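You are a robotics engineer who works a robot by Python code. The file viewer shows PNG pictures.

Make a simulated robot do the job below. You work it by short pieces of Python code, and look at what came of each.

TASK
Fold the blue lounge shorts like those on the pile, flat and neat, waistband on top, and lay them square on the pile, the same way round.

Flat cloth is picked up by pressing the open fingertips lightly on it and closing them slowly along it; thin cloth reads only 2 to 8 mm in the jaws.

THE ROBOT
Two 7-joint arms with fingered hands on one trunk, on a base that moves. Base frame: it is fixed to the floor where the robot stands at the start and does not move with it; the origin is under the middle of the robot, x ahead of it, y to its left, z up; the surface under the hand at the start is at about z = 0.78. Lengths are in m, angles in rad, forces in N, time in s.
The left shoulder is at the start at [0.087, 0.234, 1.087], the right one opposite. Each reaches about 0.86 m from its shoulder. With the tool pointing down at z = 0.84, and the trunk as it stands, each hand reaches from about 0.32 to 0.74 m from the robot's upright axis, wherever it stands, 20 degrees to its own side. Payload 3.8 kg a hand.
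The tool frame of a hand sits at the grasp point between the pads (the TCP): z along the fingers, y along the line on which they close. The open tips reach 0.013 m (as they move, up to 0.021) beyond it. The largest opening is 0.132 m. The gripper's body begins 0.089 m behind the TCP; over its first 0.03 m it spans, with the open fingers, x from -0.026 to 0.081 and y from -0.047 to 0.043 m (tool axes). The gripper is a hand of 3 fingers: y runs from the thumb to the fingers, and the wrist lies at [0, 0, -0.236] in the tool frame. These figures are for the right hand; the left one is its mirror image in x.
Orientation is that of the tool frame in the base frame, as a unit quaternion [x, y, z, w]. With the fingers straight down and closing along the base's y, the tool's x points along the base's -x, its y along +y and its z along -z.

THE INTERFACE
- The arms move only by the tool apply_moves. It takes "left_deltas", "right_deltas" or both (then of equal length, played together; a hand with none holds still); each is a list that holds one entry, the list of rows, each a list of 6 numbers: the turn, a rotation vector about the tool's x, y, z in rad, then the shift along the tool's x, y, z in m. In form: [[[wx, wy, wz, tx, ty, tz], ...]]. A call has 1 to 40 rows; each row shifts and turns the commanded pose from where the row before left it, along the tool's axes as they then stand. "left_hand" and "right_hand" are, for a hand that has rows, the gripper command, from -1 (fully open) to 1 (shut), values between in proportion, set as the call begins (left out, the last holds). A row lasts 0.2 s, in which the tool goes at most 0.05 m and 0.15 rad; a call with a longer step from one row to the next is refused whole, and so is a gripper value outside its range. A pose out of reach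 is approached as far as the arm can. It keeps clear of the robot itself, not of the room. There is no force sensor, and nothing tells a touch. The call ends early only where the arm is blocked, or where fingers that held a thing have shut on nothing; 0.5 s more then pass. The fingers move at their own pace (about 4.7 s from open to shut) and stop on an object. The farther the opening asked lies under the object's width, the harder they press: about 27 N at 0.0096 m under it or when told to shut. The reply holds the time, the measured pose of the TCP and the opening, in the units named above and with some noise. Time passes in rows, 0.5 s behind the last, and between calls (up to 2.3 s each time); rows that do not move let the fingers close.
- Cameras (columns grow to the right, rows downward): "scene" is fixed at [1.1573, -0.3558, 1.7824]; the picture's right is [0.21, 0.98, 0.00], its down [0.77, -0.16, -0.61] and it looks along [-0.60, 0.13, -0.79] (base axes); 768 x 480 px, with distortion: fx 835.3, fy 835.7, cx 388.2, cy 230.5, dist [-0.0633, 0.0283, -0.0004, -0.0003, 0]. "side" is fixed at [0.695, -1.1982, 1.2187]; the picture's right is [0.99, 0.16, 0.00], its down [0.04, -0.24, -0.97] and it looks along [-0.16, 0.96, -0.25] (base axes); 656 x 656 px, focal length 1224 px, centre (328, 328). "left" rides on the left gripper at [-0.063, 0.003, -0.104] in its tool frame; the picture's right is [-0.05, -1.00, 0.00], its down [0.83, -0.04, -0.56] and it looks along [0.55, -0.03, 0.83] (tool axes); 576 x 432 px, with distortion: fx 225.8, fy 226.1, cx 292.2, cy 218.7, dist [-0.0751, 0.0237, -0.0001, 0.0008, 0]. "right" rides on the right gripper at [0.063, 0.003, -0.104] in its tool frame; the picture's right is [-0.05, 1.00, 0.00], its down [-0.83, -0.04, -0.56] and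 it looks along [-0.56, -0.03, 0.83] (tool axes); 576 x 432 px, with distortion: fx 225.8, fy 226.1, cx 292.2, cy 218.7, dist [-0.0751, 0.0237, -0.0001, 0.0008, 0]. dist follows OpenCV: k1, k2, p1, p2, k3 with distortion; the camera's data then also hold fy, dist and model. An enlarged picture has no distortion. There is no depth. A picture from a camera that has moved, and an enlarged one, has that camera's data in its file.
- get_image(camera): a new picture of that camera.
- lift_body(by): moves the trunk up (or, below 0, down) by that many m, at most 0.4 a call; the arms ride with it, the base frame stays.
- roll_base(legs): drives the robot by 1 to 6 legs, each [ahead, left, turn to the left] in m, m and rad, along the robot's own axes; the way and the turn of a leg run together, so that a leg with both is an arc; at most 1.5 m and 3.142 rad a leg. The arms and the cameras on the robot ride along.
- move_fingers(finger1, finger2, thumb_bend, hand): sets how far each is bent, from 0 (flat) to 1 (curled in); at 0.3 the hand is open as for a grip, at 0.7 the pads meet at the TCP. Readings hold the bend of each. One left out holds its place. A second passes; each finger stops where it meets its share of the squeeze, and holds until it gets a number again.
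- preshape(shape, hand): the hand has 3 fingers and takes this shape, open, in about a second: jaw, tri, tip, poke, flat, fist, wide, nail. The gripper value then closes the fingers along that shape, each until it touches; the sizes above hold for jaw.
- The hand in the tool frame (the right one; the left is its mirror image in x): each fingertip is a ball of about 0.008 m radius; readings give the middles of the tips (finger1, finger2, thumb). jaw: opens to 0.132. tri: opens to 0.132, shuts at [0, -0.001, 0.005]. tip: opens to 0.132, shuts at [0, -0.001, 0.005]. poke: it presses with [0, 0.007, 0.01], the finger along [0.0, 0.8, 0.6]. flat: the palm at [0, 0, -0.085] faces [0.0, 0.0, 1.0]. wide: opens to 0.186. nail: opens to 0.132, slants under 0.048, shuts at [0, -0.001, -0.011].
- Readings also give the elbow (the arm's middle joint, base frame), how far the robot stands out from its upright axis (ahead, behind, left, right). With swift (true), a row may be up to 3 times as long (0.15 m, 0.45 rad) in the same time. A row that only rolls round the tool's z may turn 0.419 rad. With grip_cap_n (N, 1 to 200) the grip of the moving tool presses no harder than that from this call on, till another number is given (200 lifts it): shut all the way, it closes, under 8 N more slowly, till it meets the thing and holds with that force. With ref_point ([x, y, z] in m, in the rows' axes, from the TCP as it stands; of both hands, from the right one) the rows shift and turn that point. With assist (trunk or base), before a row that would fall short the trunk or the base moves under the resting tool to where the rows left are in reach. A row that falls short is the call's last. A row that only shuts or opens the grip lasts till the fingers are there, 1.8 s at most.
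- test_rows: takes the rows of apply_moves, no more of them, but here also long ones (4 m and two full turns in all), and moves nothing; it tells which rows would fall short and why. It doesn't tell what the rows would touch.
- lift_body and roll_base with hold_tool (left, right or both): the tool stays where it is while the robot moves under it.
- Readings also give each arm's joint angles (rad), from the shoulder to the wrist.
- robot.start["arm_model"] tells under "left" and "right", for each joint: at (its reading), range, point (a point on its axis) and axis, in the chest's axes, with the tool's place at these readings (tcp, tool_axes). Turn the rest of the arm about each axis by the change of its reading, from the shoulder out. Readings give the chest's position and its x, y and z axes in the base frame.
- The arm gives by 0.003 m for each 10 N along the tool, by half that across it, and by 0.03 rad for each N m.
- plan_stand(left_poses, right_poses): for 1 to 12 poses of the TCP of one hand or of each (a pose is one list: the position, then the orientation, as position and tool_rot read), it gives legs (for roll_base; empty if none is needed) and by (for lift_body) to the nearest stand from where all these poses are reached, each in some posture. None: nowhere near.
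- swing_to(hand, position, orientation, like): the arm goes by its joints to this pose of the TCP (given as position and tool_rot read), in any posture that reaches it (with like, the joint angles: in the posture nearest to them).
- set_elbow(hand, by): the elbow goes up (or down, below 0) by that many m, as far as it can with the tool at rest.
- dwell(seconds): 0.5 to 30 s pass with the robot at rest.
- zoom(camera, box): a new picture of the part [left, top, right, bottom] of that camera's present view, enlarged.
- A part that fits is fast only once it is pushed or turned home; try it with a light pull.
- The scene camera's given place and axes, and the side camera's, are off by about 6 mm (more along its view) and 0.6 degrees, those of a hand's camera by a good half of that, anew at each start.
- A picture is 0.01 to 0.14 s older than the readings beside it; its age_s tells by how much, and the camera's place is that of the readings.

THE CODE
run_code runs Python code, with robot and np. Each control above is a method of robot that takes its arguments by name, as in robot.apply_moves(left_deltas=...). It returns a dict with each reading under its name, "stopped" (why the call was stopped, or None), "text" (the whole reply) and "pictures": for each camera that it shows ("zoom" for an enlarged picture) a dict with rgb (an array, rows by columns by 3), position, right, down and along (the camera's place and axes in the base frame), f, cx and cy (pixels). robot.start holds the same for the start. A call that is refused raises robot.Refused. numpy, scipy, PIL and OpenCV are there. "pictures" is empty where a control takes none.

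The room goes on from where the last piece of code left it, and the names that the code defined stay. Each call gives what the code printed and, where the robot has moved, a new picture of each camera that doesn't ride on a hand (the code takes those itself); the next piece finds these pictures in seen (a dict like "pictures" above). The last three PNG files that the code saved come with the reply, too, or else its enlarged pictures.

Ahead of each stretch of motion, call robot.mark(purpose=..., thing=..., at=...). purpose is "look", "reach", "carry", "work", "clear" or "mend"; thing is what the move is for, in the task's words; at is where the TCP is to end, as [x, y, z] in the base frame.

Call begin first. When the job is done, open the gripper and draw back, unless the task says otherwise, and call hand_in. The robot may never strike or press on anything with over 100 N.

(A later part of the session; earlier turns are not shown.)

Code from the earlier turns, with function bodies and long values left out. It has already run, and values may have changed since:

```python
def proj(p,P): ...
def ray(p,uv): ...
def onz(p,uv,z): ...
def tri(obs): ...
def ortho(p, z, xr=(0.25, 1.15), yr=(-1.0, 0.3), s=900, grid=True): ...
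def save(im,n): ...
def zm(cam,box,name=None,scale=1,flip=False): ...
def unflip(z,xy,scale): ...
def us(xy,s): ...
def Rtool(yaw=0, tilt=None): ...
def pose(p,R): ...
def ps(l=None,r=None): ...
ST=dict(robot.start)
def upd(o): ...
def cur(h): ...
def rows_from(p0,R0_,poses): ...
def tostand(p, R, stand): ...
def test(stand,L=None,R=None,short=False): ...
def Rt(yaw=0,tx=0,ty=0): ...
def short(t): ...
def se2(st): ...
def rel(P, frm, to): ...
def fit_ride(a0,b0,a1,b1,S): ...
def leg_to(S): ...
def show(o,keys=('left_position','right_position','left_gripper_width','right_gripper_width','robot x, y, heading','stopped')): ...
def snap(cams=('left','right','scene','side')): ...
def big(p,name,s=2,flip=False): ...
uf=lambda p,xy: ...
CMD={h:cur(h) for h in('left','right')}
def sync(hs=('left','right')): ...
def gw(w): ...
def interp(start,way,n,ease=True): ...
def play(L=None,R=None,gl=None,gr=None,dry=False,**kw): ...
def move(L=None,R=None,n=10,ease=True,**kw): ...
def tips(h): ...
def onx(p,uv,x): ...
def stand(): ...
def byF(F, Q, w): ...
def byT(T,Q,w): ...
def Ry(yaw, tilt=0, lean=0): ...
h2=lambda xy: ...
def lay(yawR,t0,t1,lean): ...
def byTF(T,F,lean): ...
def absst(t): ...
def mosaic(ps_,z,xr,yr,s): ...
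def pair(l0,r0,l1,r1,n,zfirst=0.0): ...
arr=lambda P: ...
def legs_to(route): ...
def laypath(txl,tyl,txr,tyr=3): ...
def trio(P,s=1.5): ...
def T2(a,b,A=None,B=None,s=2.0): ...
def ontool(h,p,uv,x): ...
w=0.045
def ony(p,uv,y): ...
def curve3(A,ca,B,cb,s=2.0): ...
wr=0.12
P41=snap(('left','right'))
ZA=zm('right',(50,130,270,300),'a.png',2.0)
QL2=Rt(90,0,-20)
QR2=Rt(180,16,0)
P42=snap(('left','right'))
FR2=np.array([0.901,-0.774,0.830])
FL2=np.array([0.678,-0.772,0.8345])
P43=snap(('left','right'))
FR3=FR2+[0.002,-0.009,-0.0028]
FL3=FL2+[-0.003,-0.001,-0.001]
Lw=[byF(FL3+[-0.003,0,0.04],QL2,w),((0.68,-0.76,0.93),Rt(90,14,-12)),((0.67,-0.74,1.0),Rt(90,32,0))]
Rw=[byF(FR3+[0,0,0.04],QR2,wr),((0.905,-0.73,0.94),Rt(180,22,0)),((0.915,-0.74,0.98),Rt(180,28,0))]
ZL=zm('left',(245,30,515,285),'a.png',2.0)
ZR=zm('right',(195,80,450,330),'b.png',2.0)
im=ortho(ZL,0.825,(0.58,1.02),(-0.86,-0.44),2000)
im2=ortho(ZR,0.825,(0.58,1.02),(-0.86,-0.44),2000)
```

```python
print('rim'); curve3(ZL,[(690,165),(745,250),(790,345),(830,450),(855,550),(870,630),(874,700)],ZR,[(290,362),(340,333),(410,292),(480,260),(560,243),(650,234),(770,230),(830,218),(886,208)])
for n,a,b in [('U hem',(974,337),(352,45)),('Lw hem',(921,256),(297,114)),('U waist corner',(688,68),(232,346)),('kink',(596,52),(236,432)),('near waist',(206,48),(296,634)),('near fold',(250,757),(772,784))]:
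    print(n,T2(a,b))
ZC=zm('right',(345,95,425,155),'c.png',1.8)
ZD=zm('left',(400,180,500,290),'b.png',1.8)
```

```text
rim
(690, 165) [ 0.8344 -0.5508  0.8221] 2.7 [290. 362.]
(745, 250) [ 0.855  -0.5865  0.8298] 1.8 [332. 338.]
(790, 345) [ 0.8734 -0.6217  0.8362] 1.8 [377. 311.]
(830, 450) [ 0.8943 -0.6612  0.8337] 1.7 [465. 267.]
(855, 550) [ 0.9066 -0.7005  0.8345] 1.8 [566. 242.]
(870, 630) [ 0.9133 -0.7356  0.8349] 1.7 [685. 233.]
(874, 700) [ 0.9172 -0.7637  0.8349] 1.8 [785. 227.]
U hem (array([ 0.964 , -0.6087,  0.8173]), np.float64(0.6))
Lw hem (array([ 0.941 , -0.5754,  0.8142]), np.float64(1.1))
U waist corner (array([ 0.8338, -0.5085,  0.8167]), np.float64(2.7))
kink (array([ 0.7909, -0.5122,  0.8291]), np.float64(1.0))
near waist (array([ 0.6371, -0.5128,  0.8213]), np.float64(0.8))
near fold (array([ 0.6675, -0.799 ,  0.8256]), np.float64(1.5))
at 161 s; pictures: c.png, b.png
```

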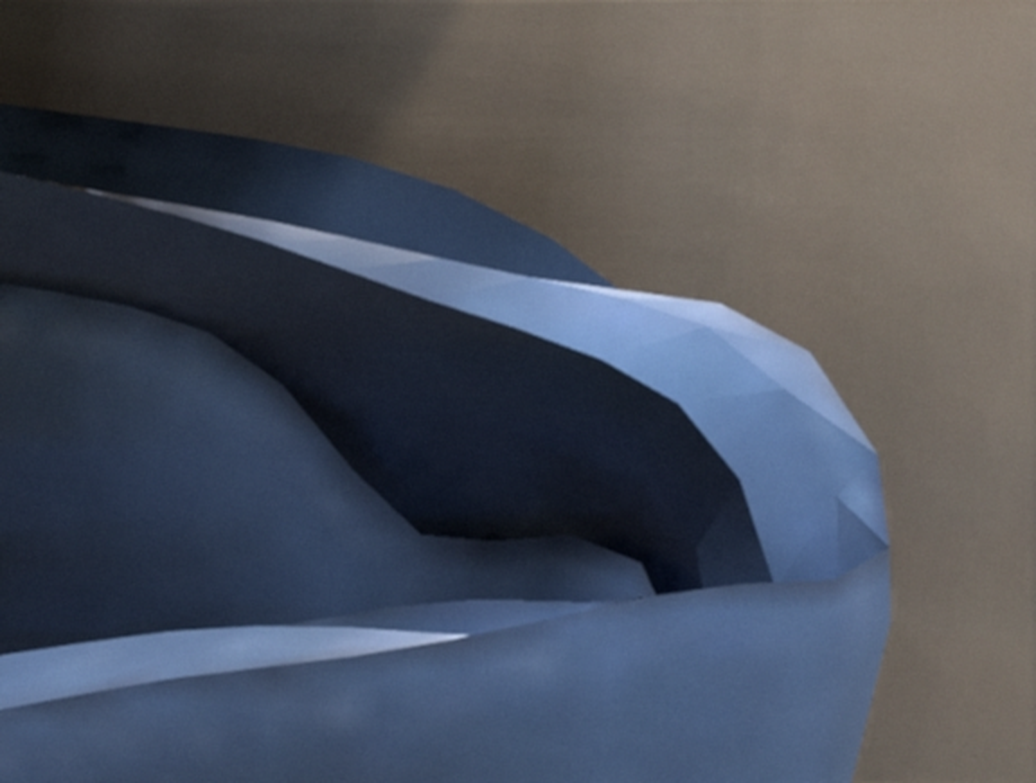

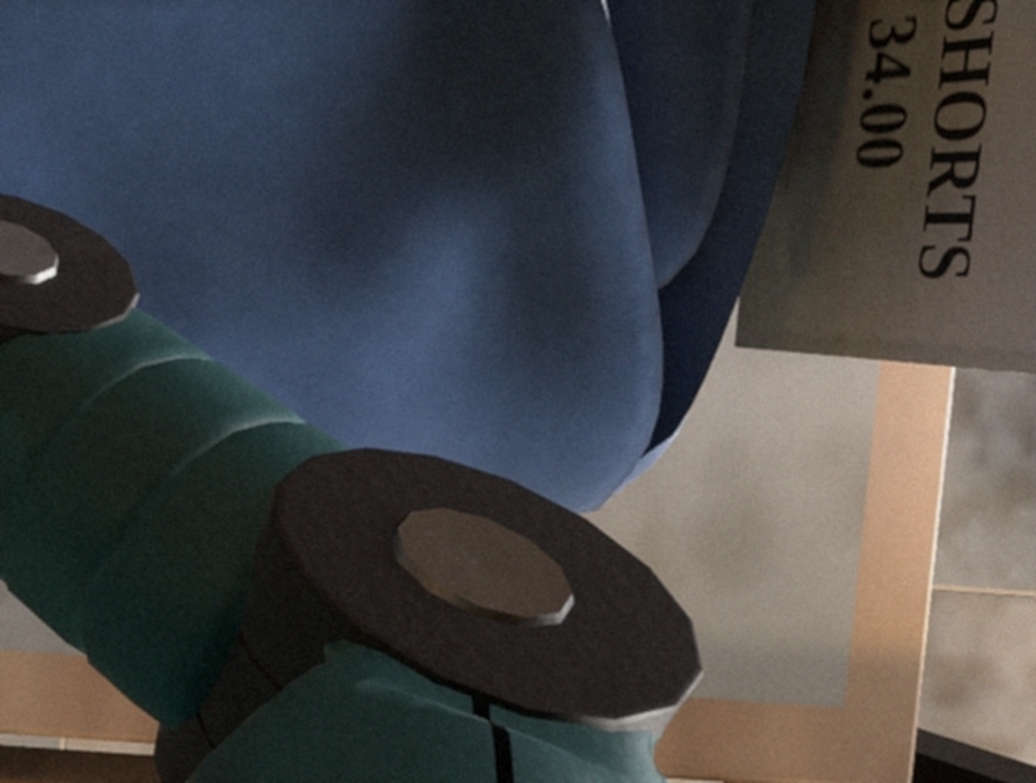

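```python
Lw=[((0.60,-0.77,1.04),Rt(90,30,-8))]; Rw=[((0.88,-0.81,1.04),Rt(180,28,0))]
if move(Lw,Rw,n=12,dry=True):
    robot.mark(purpose='clear',thing='blue lounge shorts on the pile',at=[0.60,-0.77,1.04])
    move(Lw,Rw,n=12,gl=-1,gr=-1)
P45=snap(('left','right'))
big(P45['left'],'a.png',2.0); big(P45['right'],'b.png',2.0)
print(ST['left_gripper_width'],ST['right_gripper_width'])
```

```text
every row is in reach
left [ 0.6013 -0.7695  1.0401] err [1.3 0.5 0.1] rot [ 0. -0. -0.] w 0.1306 [[-0.0116, 0.0739, 0.0049], [0.0127, 0.0746, 0.005], [0.0003, -0.0756, 0.0038]]
right [ 0.8804 -0.8094  1.0392] err [ 0.4  0.6 -0.8] rot [ 0.2 -0.1 -0.1] w 0.1312 [[0.0118, 0.0736, 0.0047], [-0.0121, 0.0741, 0.0047], [-0.0001, -0.0748, 0.0045]]
0.1306 0.1312
at 164 s; pictures: scene, side, a.png, b.png
```

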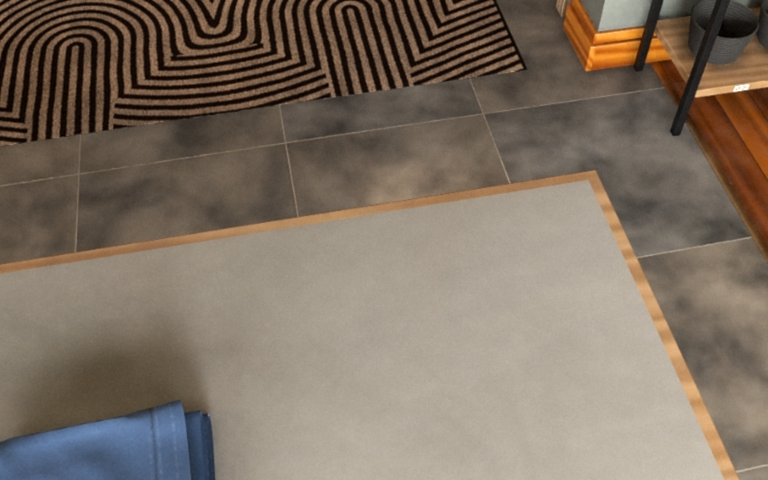

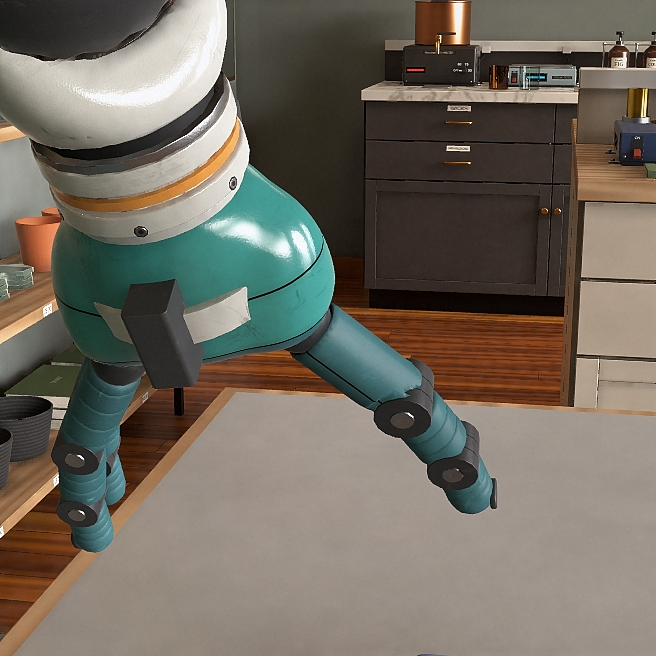

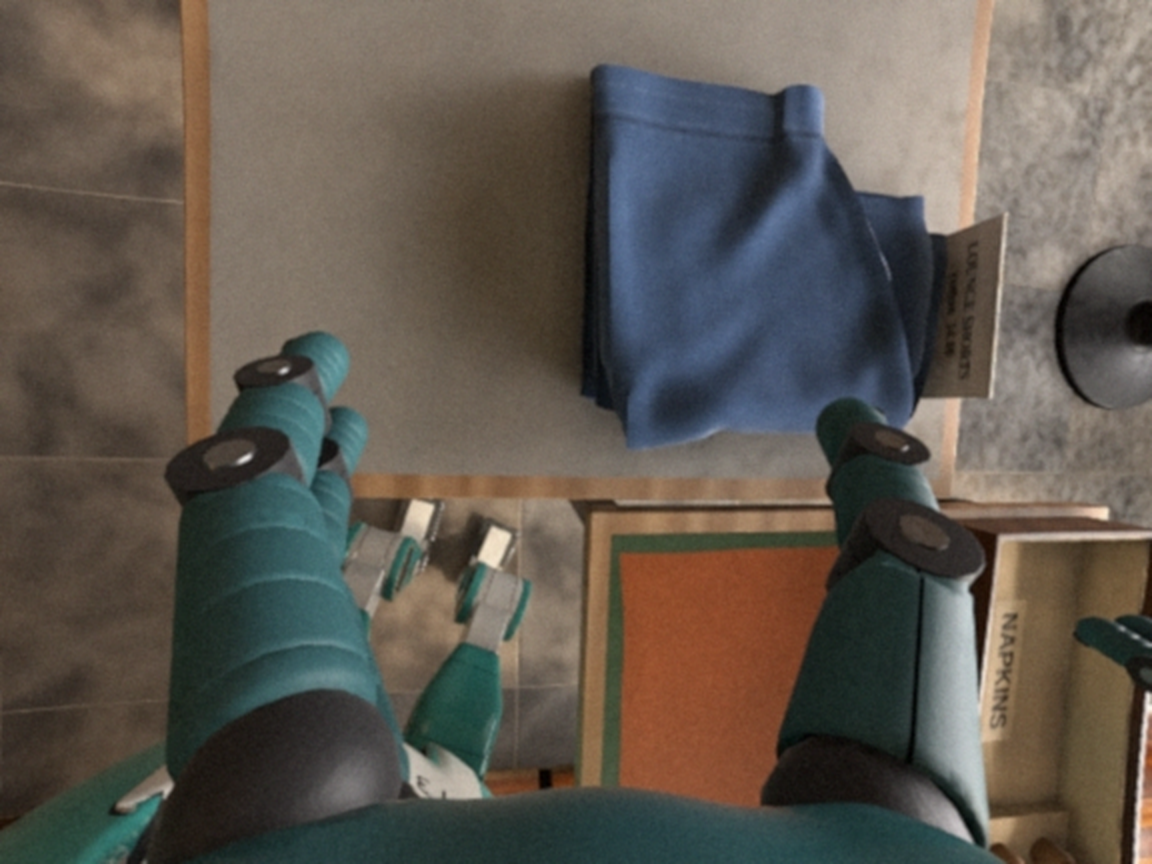

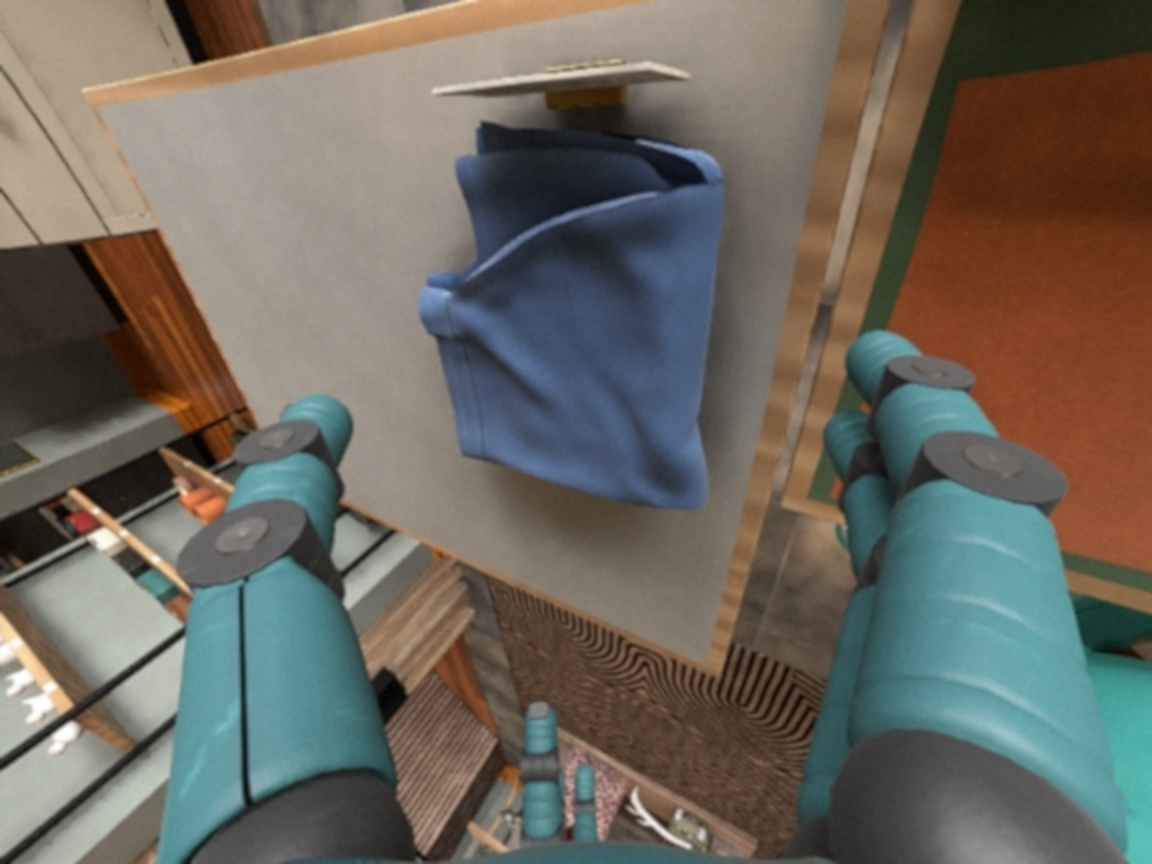

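Request:
hand_in()

```text
Handed in.
```

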